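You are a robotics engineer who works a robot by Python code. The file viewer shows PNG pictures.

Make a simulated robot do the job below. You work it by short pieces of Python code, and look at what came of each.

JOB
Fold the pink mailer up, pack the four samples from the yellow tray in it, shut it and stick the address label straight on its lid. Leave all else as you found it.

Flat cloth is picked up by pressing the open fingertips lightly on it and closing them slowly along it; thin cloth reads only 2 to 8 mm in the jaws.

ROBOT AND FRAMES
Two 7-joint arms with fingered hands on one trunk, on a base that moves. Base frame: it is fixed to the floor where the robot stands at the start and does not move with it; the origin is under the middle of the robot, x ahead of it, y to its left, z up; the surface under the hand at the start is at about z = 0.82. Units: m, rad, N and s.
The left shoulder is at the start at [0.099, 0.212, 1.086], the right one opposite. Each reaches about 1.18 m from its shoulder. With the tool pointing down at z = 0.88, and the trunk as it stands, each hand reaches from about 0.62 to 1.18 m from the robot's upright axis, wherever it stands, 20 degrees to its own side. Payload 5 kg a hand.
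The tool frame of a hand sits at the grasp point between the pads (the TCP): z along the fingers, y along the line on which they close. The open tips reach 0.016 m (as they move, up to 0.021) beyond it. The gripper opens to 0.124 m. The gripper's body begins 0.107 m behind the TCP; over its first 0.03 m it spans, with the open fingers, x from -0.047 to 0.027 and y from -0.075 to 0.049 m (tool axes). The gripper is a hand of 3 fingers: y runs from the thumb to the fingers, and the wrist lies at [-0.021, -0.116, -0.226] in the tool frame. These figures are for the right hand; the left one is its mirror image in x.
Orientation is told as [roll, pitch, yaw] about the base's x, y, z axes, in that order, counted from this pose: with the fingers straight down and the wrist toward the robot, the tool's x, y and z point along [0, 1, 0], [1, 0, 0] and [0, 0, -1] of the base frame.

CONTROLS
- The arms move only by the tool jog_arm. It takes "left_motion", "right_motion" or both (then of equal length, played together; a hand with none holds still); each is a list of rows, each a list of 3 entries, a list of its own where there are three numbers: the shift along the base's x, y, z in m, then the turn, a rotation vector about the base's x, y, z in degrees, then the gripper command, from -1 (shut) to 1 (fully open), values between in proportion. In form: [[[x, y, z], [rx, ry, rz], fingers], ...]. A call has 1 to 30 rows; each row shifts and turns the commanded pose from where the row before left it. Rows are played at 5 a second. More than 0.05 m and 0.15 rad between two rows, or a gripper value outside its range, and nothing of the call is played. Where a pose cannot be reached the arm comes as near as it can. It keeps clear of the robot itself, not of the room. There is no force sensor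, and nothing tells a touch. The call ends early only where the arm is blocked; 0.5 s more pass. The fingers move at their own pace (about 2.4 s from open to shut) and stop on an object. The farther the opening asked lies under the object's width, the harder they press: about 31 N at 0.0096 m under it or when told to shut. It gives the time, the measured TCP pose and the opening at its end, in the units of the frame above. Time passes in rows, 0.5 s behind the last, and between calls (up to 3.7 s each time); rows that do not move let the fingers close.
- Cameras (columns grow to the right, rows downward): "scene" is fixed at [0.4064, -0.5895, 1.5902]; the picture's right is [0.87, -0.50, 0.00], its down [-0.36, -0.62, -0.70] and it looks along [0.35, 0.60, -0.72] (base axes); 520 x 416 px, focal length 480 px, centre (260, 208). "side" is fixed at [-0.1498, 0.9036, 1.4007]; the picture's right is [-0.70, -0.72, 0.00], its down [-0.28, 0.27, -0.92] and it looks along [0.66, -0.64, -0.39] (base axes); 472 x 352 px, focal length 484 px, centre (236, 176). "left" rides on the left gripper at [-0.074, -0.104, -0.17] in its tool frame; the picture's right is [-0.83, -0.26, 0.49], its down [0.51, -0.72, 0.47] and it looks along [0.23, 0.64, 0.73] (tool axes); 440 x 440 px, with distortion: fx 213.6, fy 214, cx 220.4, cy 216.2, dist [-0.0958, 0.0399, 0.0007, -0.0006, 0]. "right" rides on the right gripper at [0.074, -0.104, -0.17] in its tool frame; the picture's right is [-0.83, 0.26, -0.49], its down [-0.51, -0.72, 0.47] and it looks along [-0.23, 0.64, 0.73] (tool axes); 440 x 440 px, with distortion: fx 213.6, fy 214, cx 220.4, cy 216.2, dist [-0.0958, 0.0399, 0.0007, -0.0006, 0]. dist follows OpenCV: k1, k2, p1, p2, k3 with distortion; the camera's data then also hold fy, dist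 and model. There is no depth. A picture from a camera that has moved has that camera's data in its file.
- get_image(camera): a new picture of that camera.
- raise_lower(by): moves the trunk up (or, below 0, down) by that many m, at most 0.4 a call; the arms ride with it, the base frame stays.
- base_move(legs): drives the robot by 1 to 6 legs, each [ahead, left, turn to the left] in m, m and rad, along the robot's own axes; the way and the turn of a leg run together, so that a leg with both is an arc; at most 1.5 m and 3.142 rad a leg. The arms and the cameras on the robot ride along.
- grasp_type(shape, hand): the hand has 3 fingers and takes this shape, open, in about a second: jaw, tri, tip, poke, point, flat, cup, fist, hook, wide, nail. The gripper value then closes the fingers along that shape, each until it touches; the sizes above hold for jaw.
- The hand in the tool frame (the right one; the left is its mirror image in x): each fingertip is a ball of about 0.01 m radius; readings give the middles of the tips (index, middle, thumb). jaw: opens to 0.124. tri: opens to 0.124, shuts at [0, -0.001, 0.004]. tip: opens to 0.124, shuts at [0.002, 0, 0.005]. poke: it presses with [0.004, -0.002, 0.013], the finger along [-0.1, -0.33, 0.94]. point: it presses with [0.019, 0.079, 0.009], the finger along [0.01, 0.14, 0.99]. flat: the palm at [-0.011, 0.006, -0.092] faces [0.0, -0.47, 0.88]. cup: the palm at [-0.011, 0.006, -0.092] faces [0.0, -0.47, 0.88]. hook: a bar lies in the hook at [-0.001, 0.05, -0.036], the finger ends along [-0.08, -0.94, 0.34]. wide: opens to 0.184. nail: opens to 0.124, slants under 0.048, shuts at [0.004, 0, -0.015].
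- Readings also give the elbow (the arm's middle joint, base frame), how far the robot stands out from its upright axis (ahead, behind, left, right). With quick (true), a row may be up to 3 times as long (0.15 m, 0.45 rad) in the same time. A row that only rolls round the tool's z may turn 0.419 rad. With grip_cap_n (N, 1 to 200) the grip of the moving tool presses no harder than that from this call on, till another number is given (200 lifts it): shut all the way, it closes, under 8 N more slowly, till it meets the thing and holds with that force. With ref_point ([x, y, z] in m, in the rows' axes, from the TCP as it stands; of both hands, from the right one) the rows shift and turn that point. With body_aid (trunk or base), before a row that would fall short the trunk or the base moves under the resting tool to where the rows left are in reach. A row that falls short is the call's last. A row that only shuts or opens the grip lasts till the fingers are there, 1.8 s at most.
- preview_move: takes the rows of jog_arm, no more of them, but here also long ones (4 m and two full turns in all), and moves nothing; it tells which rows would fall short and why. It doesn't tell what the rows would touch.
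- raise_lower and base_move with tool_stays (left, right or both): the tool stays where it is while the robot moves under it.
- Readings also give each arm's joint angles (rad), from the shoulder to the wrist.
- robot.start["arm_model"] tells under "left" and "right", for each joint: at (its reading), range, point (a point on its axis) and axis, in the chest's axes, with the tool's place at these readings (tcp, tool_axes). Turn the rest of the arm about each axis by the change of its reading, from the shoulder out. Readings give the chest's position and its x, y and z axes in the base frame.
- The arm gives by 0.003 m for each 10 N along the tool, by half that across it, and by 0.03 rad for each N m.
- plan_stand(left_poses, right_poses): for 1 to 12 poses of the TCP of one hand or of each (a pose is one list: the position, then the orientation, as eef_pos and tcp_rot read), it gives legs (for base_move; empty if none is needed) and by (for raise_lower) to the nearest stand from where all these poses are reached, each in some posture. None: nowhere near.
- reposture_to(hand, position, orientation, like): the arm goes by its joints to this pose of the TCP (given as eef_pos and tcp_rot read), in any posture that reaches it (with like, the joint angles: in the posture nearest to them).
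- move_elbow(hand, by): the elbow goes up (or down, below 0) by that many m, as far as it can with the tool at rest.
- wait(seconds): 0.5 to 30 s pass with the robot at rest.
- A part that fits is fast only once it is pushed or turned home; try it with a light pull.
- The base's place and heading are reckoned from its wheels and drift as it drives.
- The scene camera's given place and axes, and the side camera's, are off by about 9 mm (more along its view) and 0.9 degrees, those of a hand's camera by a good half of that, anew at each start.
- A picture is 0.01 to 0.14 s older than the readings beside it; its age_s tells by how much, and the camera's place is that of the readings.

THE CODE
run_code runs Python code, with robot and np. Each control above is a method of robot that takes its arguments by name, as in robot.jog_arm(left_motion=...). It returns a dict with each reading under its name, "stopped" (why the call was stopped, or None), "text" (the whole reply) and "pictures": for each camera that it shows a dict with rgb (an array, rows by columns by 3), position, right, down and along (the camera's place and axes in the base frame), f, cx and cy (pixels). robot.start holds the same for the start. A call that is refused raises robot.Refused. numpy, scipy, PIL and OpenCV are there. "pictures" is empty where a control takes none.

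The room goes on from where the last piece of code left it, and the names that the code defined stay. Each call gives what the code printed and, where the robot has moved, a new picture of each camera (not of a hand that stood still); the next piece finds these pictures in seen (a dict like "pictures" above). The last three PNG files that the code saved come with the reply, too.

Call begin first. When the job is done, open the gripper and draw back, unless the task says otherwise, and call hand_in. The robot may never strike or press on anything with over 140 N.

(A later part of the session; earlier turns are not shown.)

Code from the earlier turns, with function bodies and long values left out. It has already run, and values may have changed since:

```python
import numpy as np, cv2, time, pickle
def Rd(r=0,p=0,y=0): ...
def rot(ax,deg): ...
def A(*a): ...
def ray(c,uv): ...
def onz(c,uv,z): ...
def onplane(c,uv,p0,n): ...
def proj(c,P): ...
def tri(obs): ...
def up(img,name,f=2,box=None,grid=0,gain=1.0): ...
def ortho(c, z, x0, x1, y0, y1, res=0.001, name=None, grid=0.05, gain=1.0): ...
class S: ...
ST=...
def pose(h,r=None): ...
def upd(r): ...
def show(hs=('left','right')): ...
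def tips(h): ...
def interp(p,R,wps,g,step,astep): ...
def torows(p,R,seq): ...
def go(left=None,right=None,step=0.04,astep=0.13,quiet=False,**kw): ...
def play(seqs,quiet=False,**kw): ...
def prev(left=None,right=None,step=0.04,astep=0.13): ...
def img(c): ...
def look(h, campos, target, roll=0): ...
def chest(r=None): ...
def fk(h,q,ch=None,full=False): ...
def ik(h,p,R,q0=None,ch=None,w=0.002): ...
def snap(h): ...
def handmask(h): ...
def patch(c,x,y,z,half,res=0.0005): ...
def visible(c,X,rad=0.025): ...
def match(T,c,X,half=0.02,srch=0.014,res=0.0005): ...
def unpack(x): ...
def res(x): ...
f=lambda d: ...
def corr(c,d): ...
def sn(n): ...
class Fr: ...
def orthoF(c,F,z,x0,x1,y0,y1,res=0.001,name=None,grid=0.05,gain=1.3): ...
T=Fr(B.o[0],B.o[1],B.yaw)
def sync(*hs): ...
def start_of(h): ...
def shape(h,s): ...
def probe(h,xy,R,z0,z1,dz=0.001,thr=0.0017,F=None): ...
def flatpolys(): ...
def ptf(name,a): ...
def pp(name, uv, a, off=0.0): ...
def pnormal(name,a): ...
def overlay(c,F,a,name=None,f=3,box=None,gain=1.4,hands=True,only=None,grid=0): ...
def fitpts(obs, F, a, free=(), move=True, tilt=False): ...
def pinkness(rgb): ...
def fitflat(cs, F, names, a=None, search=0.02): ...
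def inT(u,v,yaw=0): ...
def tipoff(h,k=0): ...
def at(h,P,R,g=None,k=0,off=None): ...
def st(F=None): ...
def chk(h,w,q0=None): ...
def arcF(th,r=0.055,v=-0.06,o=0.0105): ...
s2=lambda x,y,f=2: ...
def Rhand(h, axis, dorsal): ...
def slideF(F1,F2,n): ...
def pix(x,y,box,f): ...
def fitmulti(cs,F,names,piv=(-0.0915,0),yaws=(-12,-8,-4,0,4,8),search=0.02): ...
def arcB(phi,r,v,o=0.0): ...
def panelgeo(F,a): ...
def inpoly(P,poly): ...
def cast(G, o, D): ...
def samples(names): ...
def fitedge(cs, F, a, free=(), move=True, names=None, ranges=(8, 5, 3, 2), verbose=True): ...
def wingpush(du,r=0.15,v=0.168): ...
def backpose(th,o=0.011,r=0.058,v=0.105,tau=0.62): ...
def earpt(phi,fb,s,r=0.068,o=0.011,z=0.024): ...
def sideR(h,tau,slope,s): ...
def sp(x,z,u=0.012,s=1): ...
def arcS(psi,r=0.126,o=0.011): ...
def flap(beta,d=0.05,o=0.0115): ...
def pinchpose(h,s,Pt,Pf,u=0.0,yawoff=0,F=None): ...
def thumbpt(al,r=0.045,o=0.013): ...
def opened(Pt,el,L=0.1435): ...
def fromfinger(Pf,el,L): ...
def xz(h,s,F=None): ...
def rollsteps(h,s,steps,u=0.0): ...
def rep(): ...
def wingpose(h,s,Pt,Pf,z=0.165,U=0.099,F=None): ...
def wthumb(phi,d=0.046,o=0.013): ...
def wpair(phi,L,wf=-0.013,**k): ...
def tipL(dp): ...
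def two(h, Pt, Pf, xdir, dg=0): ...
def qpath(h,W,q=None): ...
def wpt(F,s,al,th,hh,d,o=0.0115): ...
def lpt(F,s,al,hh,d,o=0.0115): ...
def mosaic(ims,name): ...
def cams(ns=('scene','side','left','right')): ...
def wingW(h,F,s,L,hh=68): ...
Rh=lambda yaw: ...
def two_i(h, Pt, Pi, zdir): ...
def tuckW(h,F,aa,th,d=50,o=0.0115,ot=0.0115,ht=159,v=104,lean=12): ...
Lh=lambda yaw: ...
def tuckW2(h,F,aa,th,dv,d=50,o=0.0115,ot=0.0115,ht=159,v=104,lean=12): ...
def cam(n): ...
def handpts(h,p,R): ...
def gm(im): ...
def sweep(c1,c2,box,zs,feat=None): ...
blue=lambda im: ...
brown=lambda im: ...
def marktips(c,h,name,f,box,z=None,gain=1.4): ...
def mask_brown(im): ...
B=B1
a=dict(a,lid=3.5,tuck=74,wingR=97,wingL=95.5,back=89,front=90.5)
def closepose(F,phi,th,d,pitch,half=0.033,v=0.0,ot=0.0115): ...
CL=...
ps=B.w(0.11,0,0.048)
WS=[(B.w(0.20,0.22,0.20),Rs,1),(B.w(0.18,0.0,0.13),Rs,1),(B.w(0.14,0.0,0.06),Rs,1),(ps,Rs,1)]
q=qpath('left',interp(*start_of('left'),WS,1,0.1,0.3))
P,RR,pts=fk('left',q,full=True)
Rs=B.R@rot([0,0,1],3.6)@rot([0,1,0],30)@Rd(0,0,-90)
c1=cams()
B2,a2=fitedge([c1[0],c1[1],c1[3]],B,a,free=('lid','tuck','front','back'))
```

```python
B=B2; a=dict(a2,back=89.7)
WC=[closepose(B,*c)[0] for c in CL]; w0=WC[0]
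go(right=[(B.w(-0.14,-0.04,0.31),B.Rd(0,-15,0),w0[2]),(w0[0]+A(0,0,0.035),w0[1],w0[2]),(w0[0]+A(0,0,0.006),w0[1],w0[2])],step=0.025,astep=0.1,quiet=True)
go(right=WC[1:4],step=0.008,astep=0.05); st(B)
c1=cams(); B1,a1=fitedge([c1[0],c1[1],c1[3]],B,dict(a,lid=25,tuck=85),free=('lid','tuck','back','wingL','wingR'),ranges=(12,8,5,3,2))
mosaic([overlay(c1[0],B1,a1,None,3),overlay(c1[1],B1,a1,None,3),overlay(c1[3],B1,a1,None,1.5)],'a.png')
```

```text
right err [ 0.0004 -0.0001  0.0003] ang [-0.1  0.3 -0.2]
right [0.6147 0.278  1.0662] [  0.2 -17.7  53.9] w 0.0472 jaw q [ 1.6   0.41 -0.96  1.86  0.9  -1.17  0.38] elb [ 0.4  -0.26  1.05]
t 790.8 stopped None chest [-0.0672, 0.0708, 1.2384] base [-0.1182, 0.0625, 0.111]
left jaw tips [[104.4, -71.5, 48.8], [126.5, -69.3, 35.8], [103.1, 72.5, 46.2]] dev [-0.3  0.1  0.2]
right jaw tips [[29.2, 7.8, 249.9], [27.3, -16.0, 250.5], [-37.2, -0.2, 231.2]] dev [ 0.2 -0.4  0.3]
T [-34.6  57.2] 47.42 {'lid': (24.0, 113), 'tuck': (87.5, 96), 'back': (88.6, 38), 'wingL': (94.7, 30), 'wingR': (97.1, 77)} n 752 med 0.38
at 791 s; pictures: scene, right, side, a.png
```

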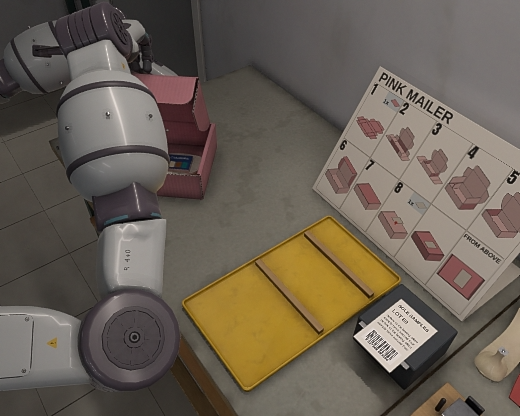

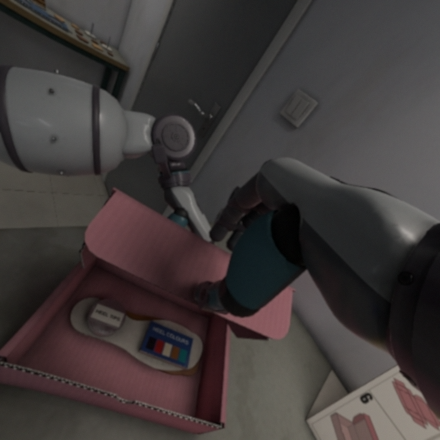

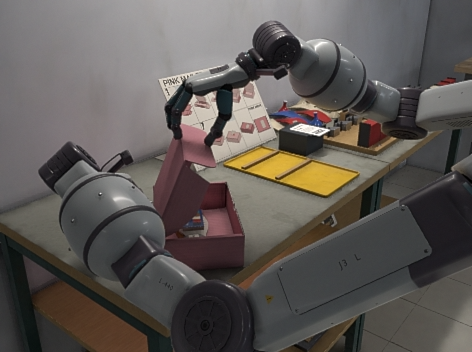

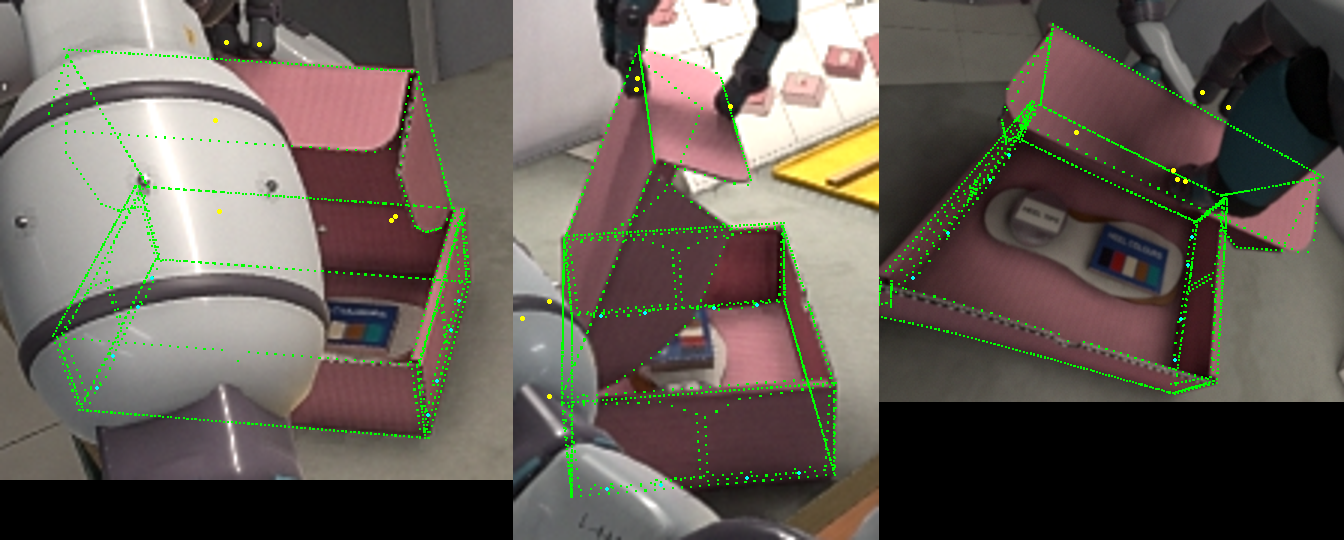

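```python
go(right=WC[4:8],step=0.007,astep=0.05); st(B)
c1=cams(); B1,a1=fitedge([c1[0],c1[1],c1[3]],B,dict(a,lid=58,tuck=98),free=('lid','tuck','back','wingL','wingR','front'),ranges=(10,8,5,3,2))
print('tip',(pp('tuck',(411,0),a1)*1000).round(1),'wall top',(pp('front',(-164.5,20),a1,off=0.0015)*1000).round(1))
mosaic([overlay(c1[0],B1,a1,None,3),overlay(c1[1],B1,a1,None,4),overlay(c1[3],B1,a1,None,1.5)],'a.png')
```

```text
right err [ 0.0004 -0.0001  0.0014] ang [-0.2 -0.1 -0. ]
right [0.5814 0.232  0.9776] [ -0.3 -29.9  54.3] w 0.0457 jaw q [ 1.32  0.58 -0.93  2.04  0.68 -0.85  0.4 ] elb [ 0.32 -0.34  0.96]
t 794.8 stopped None chest [-0.0647, 0.0703, 1.2379] base [-0.1182, 0.0625, 0.111]
left jaw tips [[104.6, -71.0, 48.6], [126.7, -68.9, 35.6], [104.2, 72.7, 46.6]] dev [-0.   0.6 -0.2]
right jaw tips [[-31.6, 8.6, 167.9], [-30.1, -16.4, 167.8], [-88.9, -0.2, 135.7]] dev [ 0.2 -0.4  1.4]
T [-34.7  58.3] 47.43 {'lid': (57.0, 117), 'tuck': (93.9, 84), 'back': (88.6, 34), 'wingL': (93.2, 35), 'wingR': (94.5, 41), 'front': (89.9, 112)} n 673 med 0.5
tip [-88.4   0.  118.3] wall top [-90.1  20.   74.5]
at 795 s; pictures: scene, right, side, a.png
```

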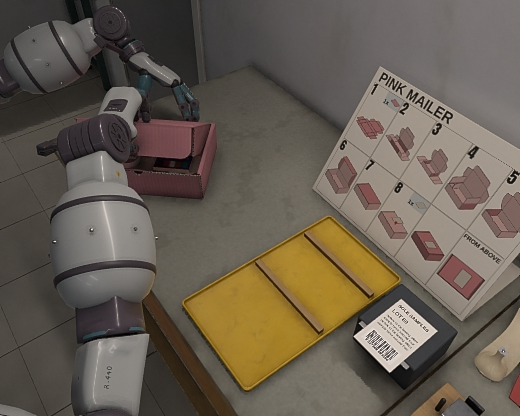

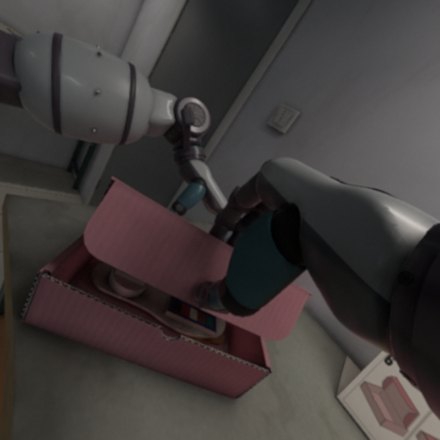

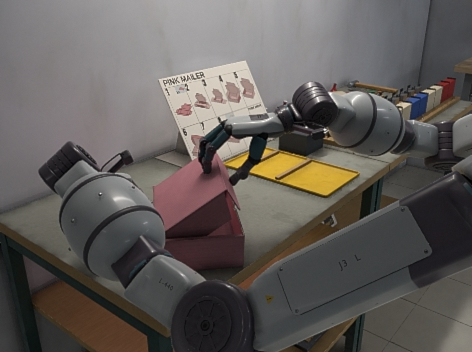

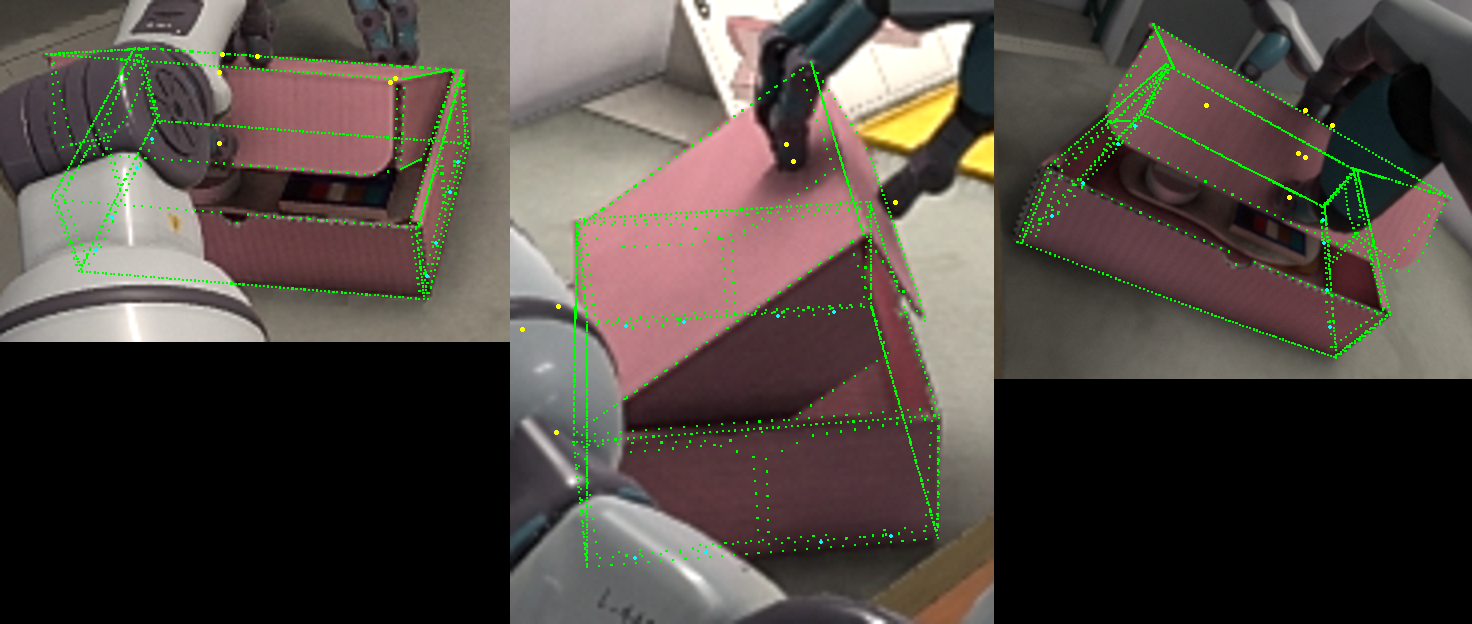

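```python
wm=closepose(B,23.5,105.5,41,-34.5)[0]
go(right=[WC[8],wm],step=0.006,astep=0.05); st(B)
c1=cams(); B1,a1=fitedge([c1[0],c1[1],c1[3]],B1,dict(a1,lid=66,tuck=102),free=('lid','tuck','back','front'),ranges=(8,5,3,2))
print('tip',(pp('tuck',(411,0),a1)*1000).round(1),'wall top',(pp('front',(-164.5,20),a1,off=0.0015)*1000).round(1))
mosaic([overlay(c1[1],B1,a1,None,5),up(c1[1],None,9,(200,180,260,270),gain=1.5),up(c1[3],None,2.5,(20,160,330,400),gain=1.8)],'a.png')
```

```text
right err [-0.0001 -0.0013  0.0017] ang [ 0.1 -0.1  0.3]
right [0.5791 0.2283 0.9521] [ -0.1 -34.6  54.5] w 0.0473 jaw q [ 1.23  0.6  -0.92  2.04  0.6  -0.72  0.39] elb [ 0.29 -0.35  0.94]
t 796.3 stopped None chest [-0.0647, 0.0704, 1.2378] base [-0.1182, 0.0626, 0.111]
left jaw tips [[103.9, -70.6, 49.4], [126.0, -68.4, 36.4], [103.5, 72.5, 47.4]] dev [-0.6  1.   0.7]
right jaw tips [[-37.0, 8.4, 144.8], [-35.4, -16.6, 144.8], [-92.2, -0.7, 108.9]] dev [-1.1 -0.7  1.7]
T [-33.3  59. ] 47.62 {'lid': (65.3, 149), 'tuck': (98.6, 126), 'back': (89.0, 30), 'front': (89.6, 101)} n 704 med 0.38
tip [-88.2   0.   88.6] wall top [-90.5  20.   74.5]
at 796 s; pictures: scene, right, side, a.png
```

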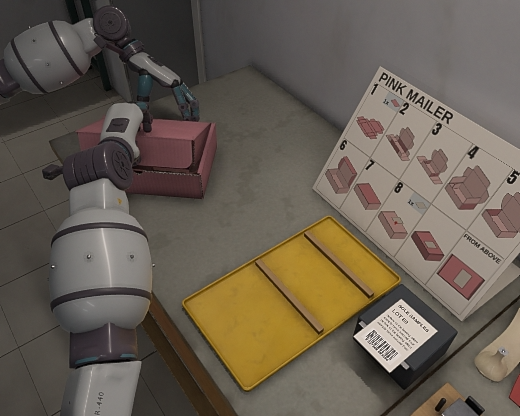

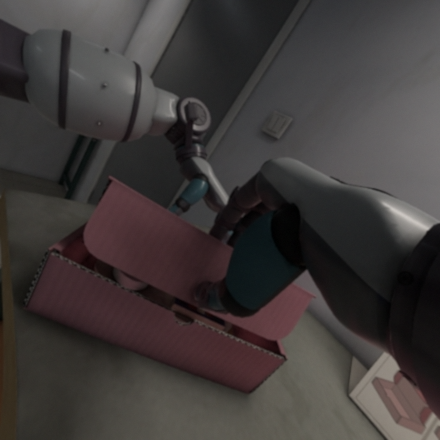

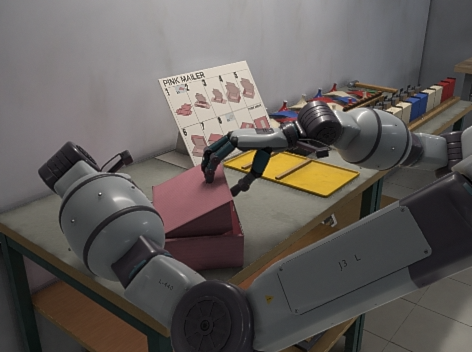

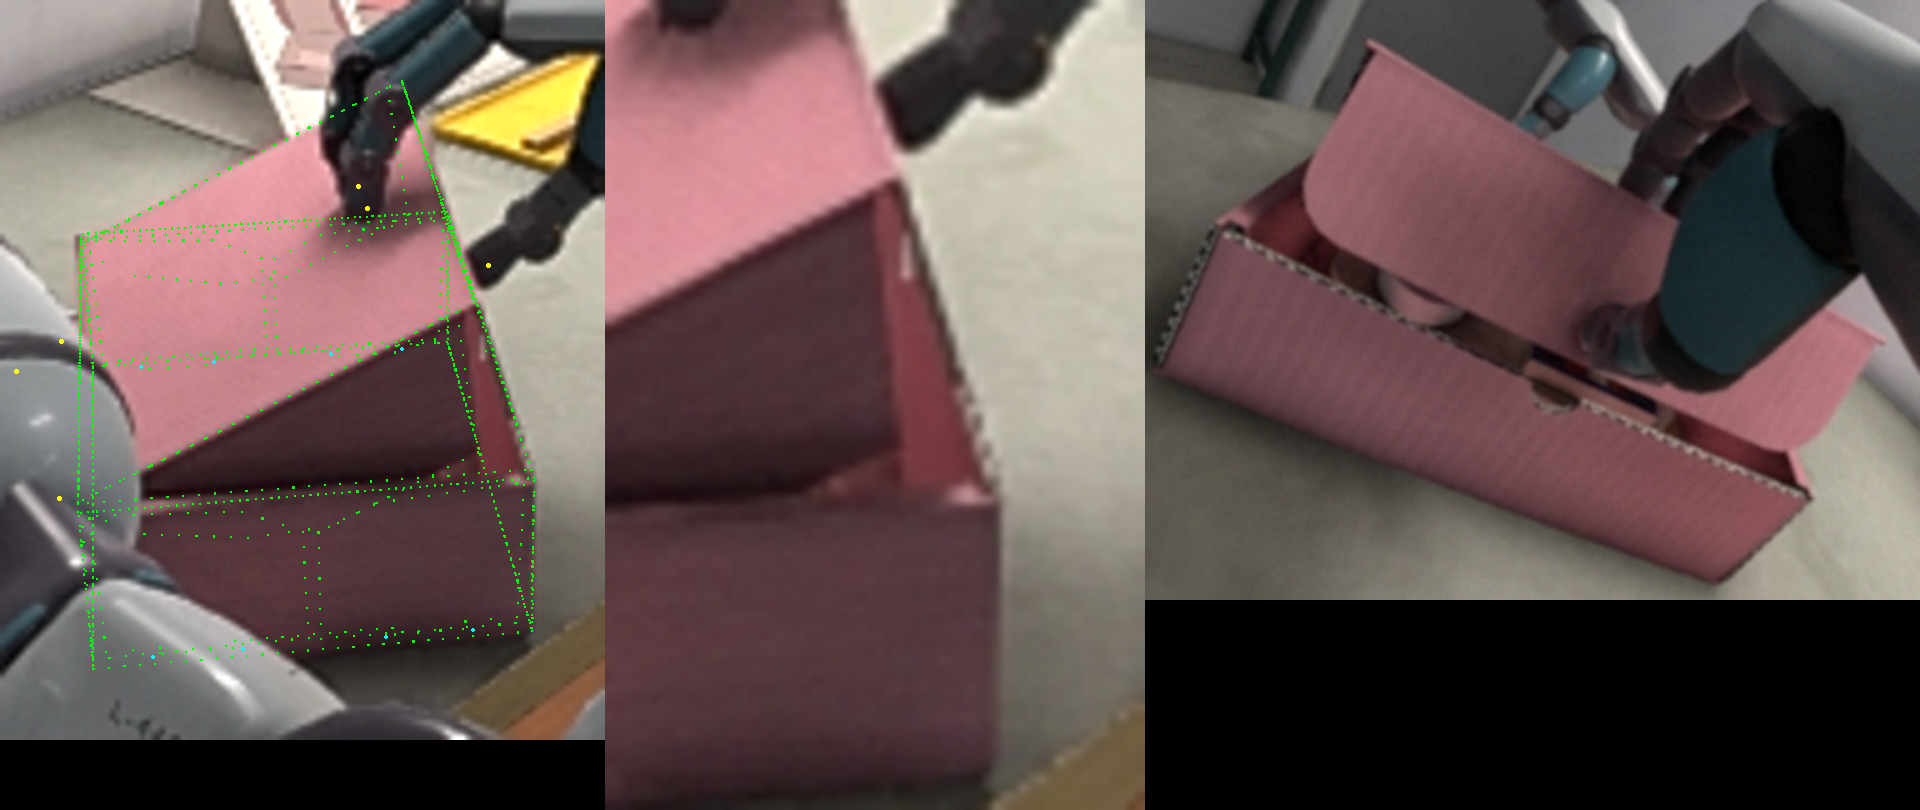

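```python
p,R=start_of('right')
go(right=[(p+B.R@A(0.003,0,-0.004),R,None),(p+B.R@A(0.0035,0,-0.010),R,None),(p+B.R@A(0.003,0,-0.017),R,None)],step=0.004); st(B)
c1=cams(); B1,a1=fitedge([c1[0],c1[1],c1[3]],B1,dict(a1,lid=71,tuck=102),free=('lid','tuck','back','front'),ranges=(8,5,3,2))
print('tip',(pp('tuck',(411,0),a1)*1000).round(1),'wall top',(pp('front',(-164.5,20),a1,off=0.0015)*1000).round(1))
mosaic([up(c1[0],None,5,(110,100,230,215),gain=1.5),up(c1[1],None,9,(200,180,260,270),gain=1.5),up(c1[3],None,2.5,(20,160,330,400),gain=1.8)],'a.png')
```

```text
right err [ 0.0001 -0.0014  0.0019] ang [ 0.1 -0.2  0.1]
right [0.5811 0.2306 0.9353] [ -0.2 -34.7  54.4] w 0.0442 jaw q [ 1.2   0.59 -0.92  2.02  0.58 -0.7   0.38] elb [ 0.29 -0.35  0.93]
t 798.0 stopped None chest [-0.0647, 0.0705, 1.2379] base [-0.1182, 0.0626, 0.111]
left jaw tips [[104.4, -70.6, 49.6], [126.5, -68.5, 36.6], [104.3, 77.9, 49.6]] dev [-0.1  1.   0.8]
right jaw tips [[-34.0, 8.1, 128.1], [-31.9, -16.7, 128.0], [-87.8, -0.5, 91.5]] dev [-1.  -0.9  1.9]
T [-32.4  61.2] 47.85 {'lid': (71.4, 187), 'tuck': (102.5, 67), 'back': (88.8, 50), 'front': (88.5, 90)} n 704 med 0.5
tip [-83.9   0.   69.4] wall top [-91.9  20.   74.5]
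at 798 s; pictures: scene, right, side, a.png
```

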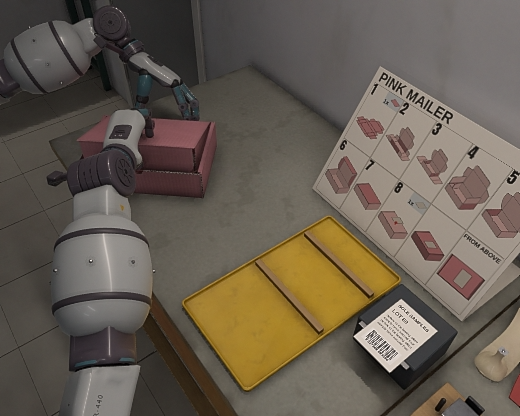

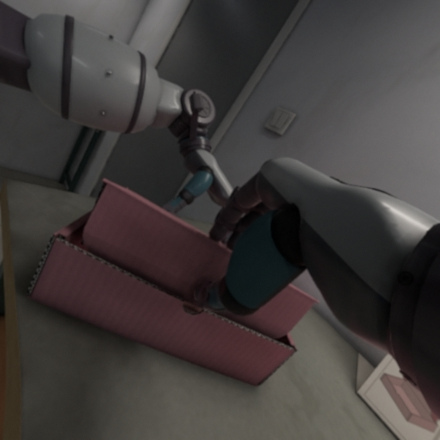

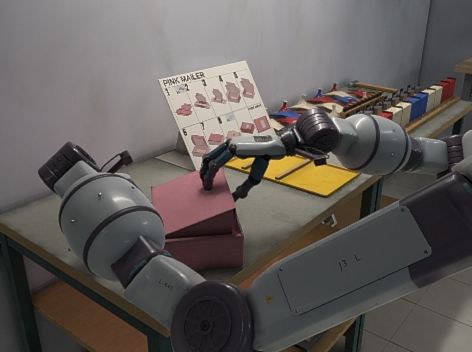

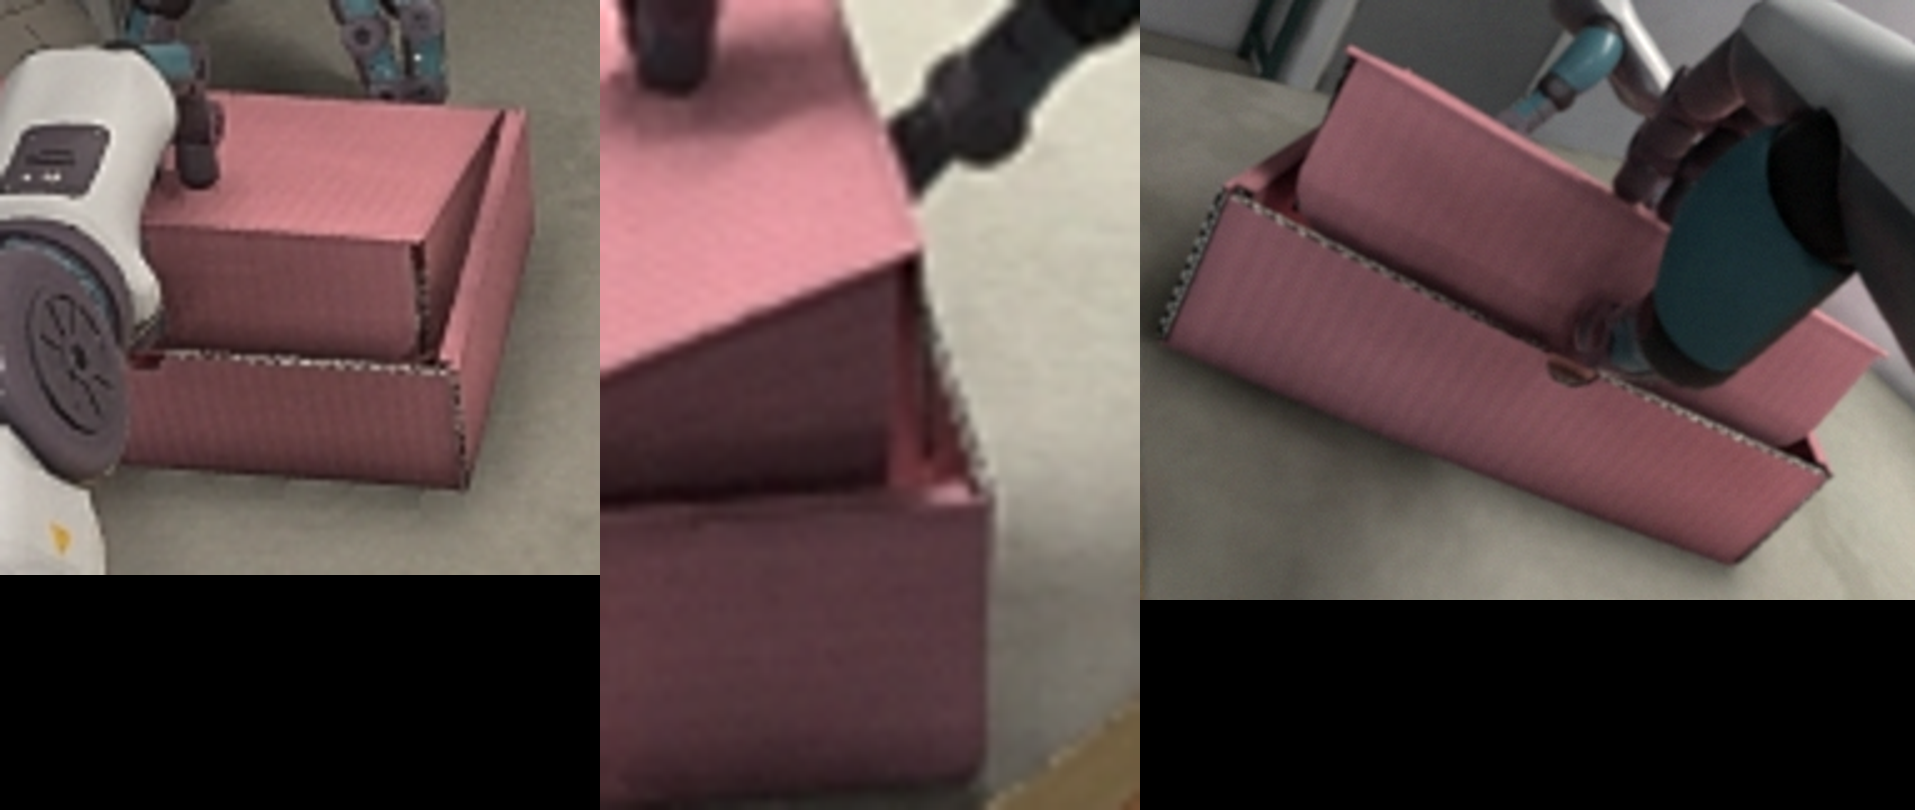

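```python
of=np.mean(ST.r['right_fingertips'][:2],0); g0=ST.g['right']
def fp(ang,pitch,r=0.138):
    R=B.Rd(0,pitch,0); P=B.w(0.0945-r*np.cos(np.radians(ang)),-0.004,0.075+r*np.sin(np.radians(ang)))
    return (P-R@of,R,g0)
print((B.l(fp(21.8,-34.5)[0])*1000).round(1),(B.l(start_of('right')[0])*1000).round(1))
go(right=[fp(19.6,-34.5),fp(18.2,-24),fp(16.5,-12),fp(14,0),fp(11,8)],step=0.004,astep=0.05); st(B)
cm=cams(('side','right'))
go(right=[fp(6,8)],step=0.004); st(B)
c1=cams(); B1,a1=fitedge([c1[0],c1[1],c1[3]],B1,dict(a1,lid=88,tuck=92),free=('lid','back','front'),ranges=(8,5,3,2))
mosaic([up(c1[0],None,5,(60,100,230,215),gain=1.5),up(c1[1],None,7,(140,160,260,275),gain=1.5)],'a.png'); up(c1[3],'b.png',2.5,(20,100,400,400),gain=1.8);
```

```text
[-63.2  -0.5 112.6] [-61.4   0.  112.4]
right err [ 0.0009 -0.0003 -0.0012] ang [-0.1  0.  -0.1]
right [0.5761 0.2229 0.931 ] [ 0.   8.1 54.1] w 0.045 jaw q [ 1.59  0.41 -1.1   1.77  1.01 -1.43  0.34] elb [ 0.4  -0.25  1.04]
t 802.5 stopped None chest [-0.0653, 0.0714, 1.2391] base [-0.1182, 0.0626, 0.111]
left jaw tips [[104.6, -70.6, 48.9], [126.6, -68.4, 35.9], [103.5, 73.8, 46.7]] dev [-0.1  1.   0.2]
right jaw tips [[-39.7, 7.1, 100.6], [-40.7, -17.3, 100.5], [-105.7, -0.8, 110.5]] dev [ 0.3 -0.9 -1.2]
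right err [ 0.0012 -0.0007  0.0006] ang [-0.   0.  -0.1]
right [0.5753 0.221  0.9209] [ 0.   8.  54.1] w 0.045 jaw q [ 1.58  0.42 -1.1   1.78  1.   -1.41  0.34] elb [ 0.4  -0.26  1.04]
t 805.2 stopped None chest [-0.0653, 0.071, 1.2391] base [-0.1182, 0.0626, 0.111]
left jaw tips [[104.3, -70.7, 49.1], [126.4, -68.5, 36.1], [103.0, 73.6, 46.9]] dev [-0.5  0.9  0.4]
right jaw tips [[-41.8, 6.1, 90.1], [-42.8, -18.3, 90.1], [-107.7, -1.2, 100.4]] dev [ 0.1 -1.4  0.6]
T [-38.4  62.3] 48.74 {'lid': (85.8, 97), 'back': (87.7, 47), 'front': (90.5, 80)} n 447 med 0.44
at 805 s; pictures: scene, right, side, a.png, b.png
```

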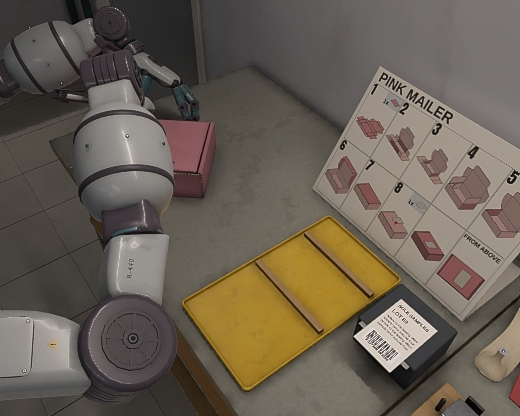

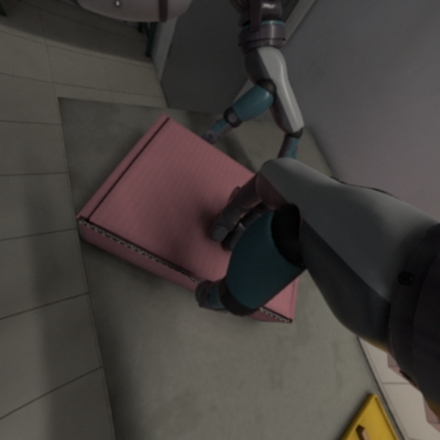

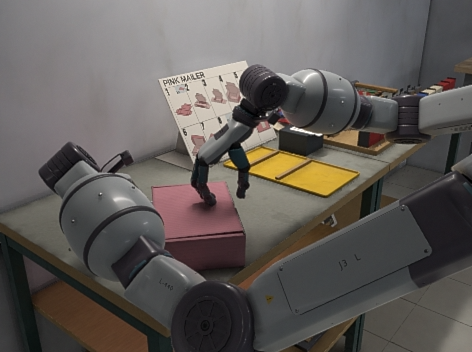

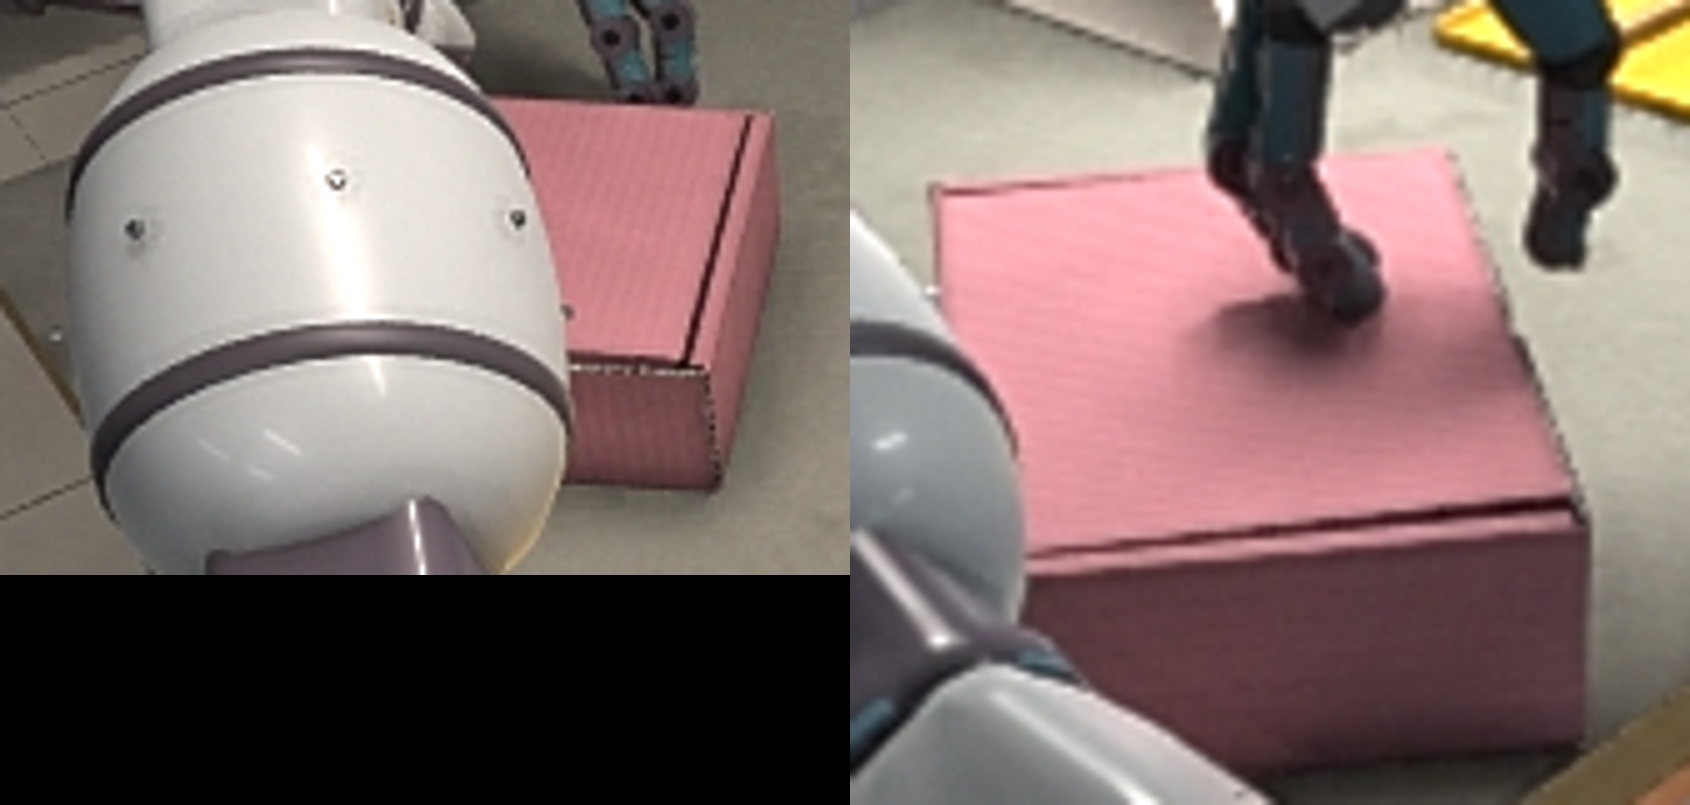

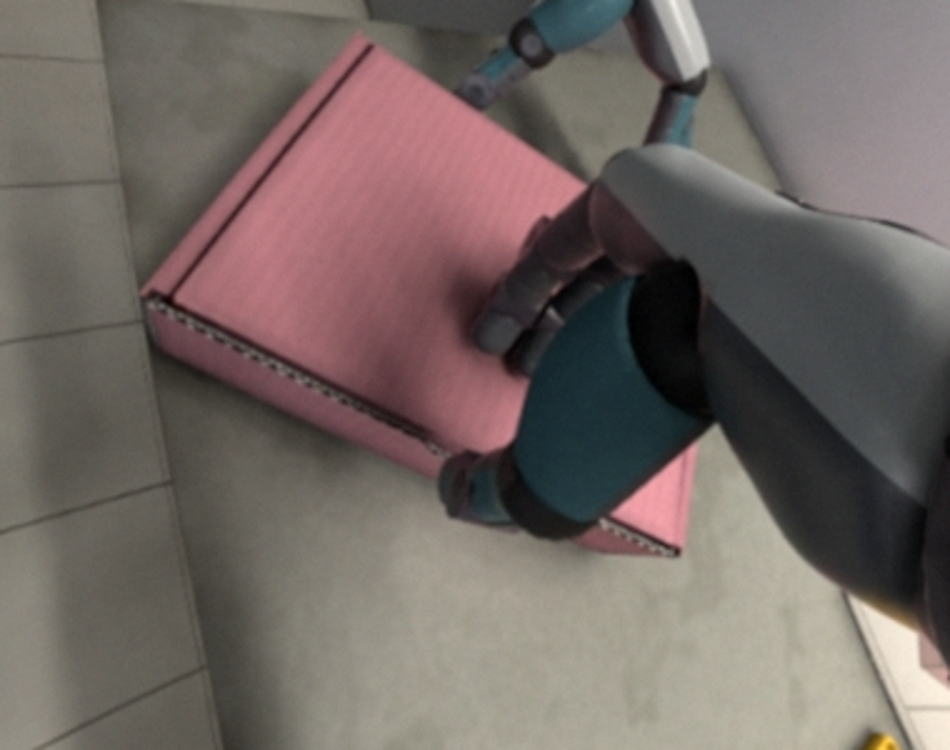

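```python
for i in range(7):
    p,R=start_of('right'); go(right=[(p+A(0,0,-0.0015),R,None)],quiet=True)
    dz=(pose('right')[0]-ST.cmd['right'][0])[2]; print(round(B.l(tips('right'))[:2,2].mean()*1000,1),round(dz*1000,1))
    if dz>0.0035: break
cP=cams(('scene','side','right'))
p,R=start_of('right'); go(right=[(p+A(0,0,0.02),R,None)],step=0.003,quiet=True); st(B)
cQ=cams(('scene','side','right'))
upd(robot.wait(seconds=3)); cR_=cams(('scene','side','right'))
mosaic([up(c[1],None,6,(150,170,255,275),gain=1.5) for c in (cP,cQ,cR_)],'a.png')
```

```text
89.6 1.4
89.3 2.4
89.4 3.9
left jaw tips [[104.3, -70.7, 49.1], [126.4, -68.5, 36.1], [103.0, 73.6, 46.9]] dev [-0.5  0.9  0.4]
right jaw tips [[-42.6, 6.6, 105.1], [-42.8, -18.0, 104.3], [-107.7, -1.0, 114.6]] dev [ 0.2 -1.1 -0.7]
at 811 s; pictures: scene, right, side, a.png
```

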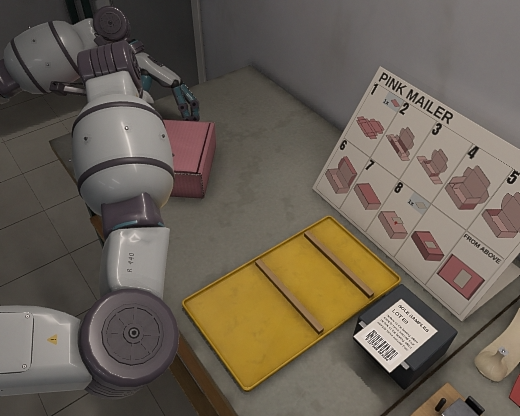

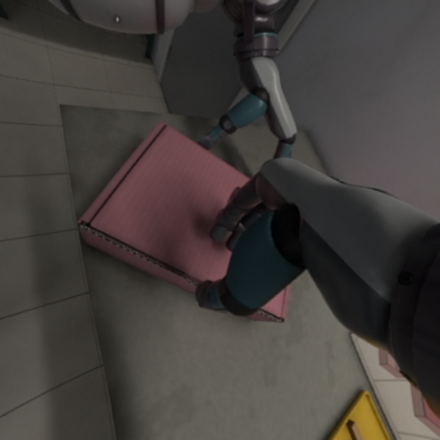

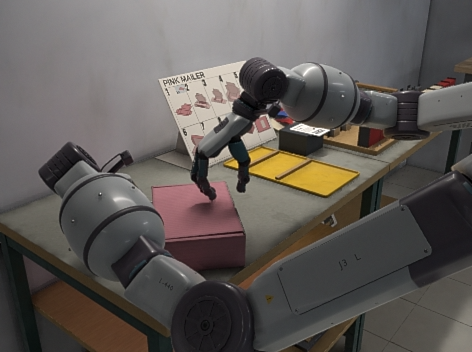

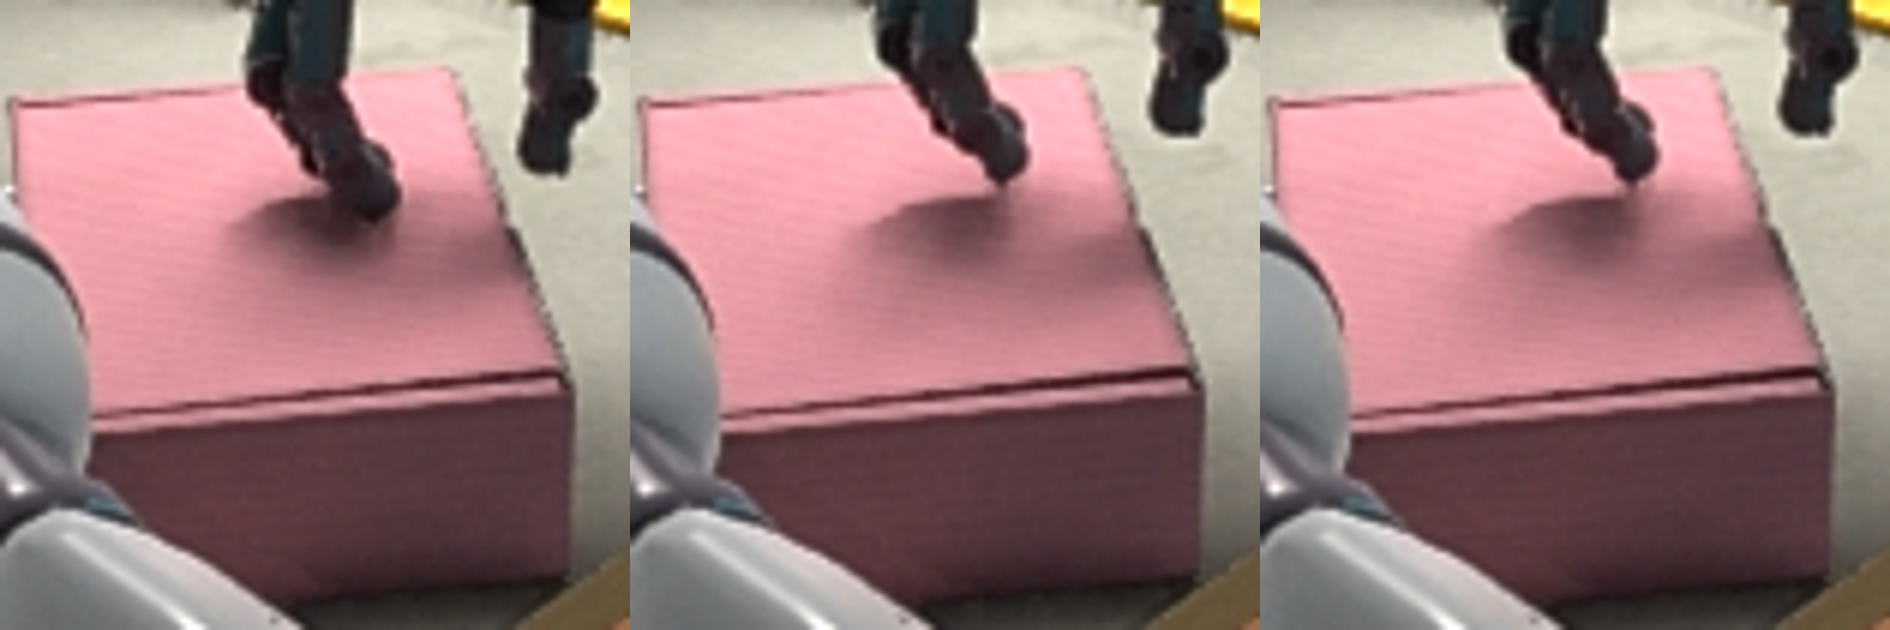

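```python
def touch(P,z0=0.094,z1=0.08):
    R=B.Rd(0,8,0); oi=tipoff('right',0)
    go(right=[(B.w(P[0],P[1],0.105)-R@oi,R,None)],step=0.02,quiet=True)
    out=[]
    for z in np.arange(z0,z1,-0.0015):
        go(right=[(B.w(P[0],P[1],z)-R@oi,R,None)],step=0.006,quiet=True)
        zz=B.l(tips('right'))[0,2]; out.append((round(z*1000,1),round(zz*1000,1)))
        if zz-z>0.0022: break
    go(right=[(B.w(P[0],P[1],0.105)-R@oi,R,None)],step=0.01,quiet=True)
    print(P,[(float(x),float(y)) for x,y in out])
go(left=[(B.w(0.15,0.0,0.06),Rs,1),(B.w(0.19,0.06,0.16),Rs,1)],step=0.02,quiet=True)
touch((-0.072,0.01)); touch((-0.072,-0.131)); touch((0.06,0.01))
```

```text
(-0.072, 0.01) [(94.0, 94.9), (92.5, 93.2), (91.0, 91.3), (89.5, 91.2), (88.0, 90.7)]
(-0.072, -0.131) [(94.0, 91.8), (92.5, 91.5), (91.0, 91.1), (89.5, 88.6), (88.0, 86.9), (86.5, 86.6), (85.0, 86.6), (83.5, 86.2)]
(0.06, 0.01) [(94.0, 93.4), (92.5, 91.4), (91.0, 90.6), (89.5, 88.4), (88.0, 86.9), (86.5, 86.0), (85.0, 86.9), (83.5, 87.1)]
at 833 s; pictures: scene, right, left, side
```

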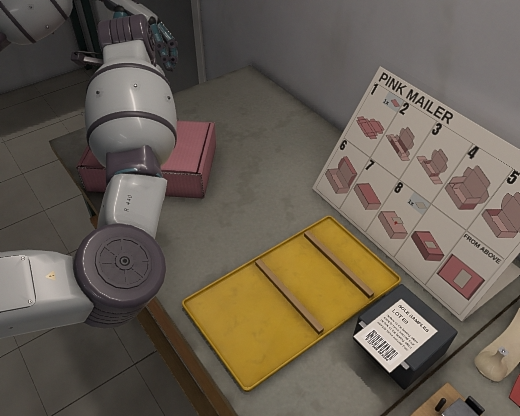

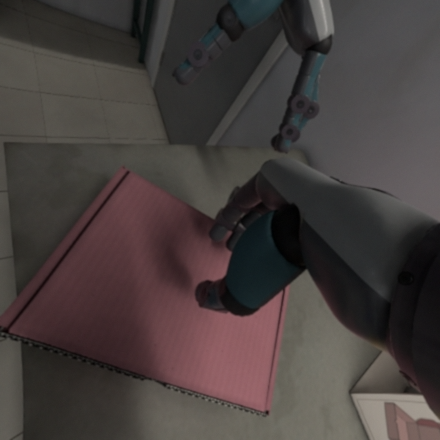

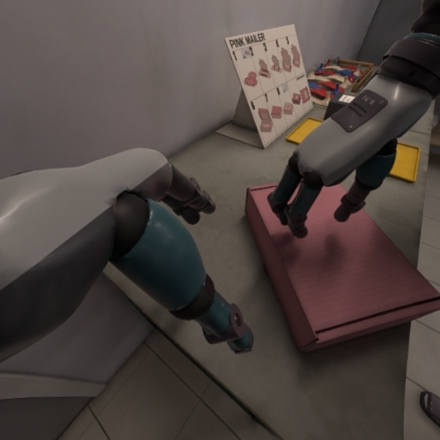

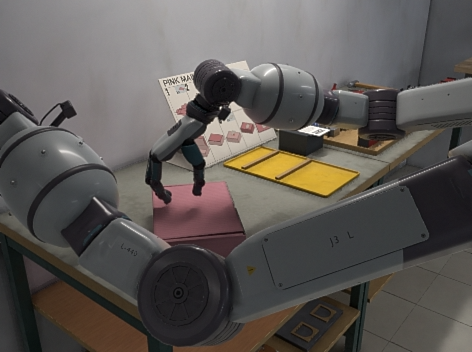

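```python
R8=B.Rd(0,8,0); oi=np.mean(ST.r['right_fingertips'][:2],0)
go(right=[(B.w(-0.074,0.0,0.105)-R8@oi,R8,None)],step=0.02,quiet=True)
for z in (0.093,0.090,0.088,0.086,0.084,0.0825):
    go(right=[(B.w(-0.074,0.0,z)-R8@oi,R8,None)],step=0.004,quiet=True)
    print(z,(B.l(tips('right'))[:2]*1000).round(1).tolist())
cP=cam('left')
go(right=[(B.w(-0.074,0.0,0.11)-R8@oi,R8,None)],step=0.004,quiet=True)
# view of the front edge from low in front
go(right=[(B.w(-0.10,-0.08,0.13),B.Rd(0,-15,0),None),(B.w(-0.10,-0.17,0.11),B.Rd(0,-45,0),None)],step=0.02)
cQ=cams(); upd(robot.wait(seconds=30)); cR_=cams()
mosaic([up(c[3],None,3,(0,130,260,360),gain=1.8) for c in (cQ,cR_)],'a.png')
mosaic([up(c,None,4,(240,170,440,360),gain=1.8) for c in (cP,cR_[2])],'b.png')
```

```text
0.093 [[-73.4, 12.6, 92.1], [-74.4, -12.9, 92.2]]
0.09 [[-74.6, 13.1, 90.0], [-75.6, -12.4, 90.0]]
0.088 [[-73.8, 13.4, 89.4], [-74.8, -12.1, 89.3]]
0.086 [[-73.1, 13.0, 88.0], [-74.1, -12.5, 87.9]]
0.084 [[-74.8, 11.4, 90.4], [-74.5, -12.8, 88.8]]
0.0825 [[-76.3, 11.6, 88.5], [-75.4, -13.5, 87.9]]
right err [ 0.0002 -0.0008 -0.0011] ang [-0.1  0.2 -0.1]
right [0.6963 0.1004 0.9299] [  0.2 -44.7  53.9] w 0.0458 jaw q [ 1.23  0.79 -0.92  1.78  1.3  -0.25 -0.26] elb [ 0.27 -0.43  0.99]
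t 843.3 stopped None chest [-0.0652, 0.0718, 1.2385] base [-0.1182, 0.0626, 0.111]
at 873 s; pictures: scene, right, side, a.png, b.png
```

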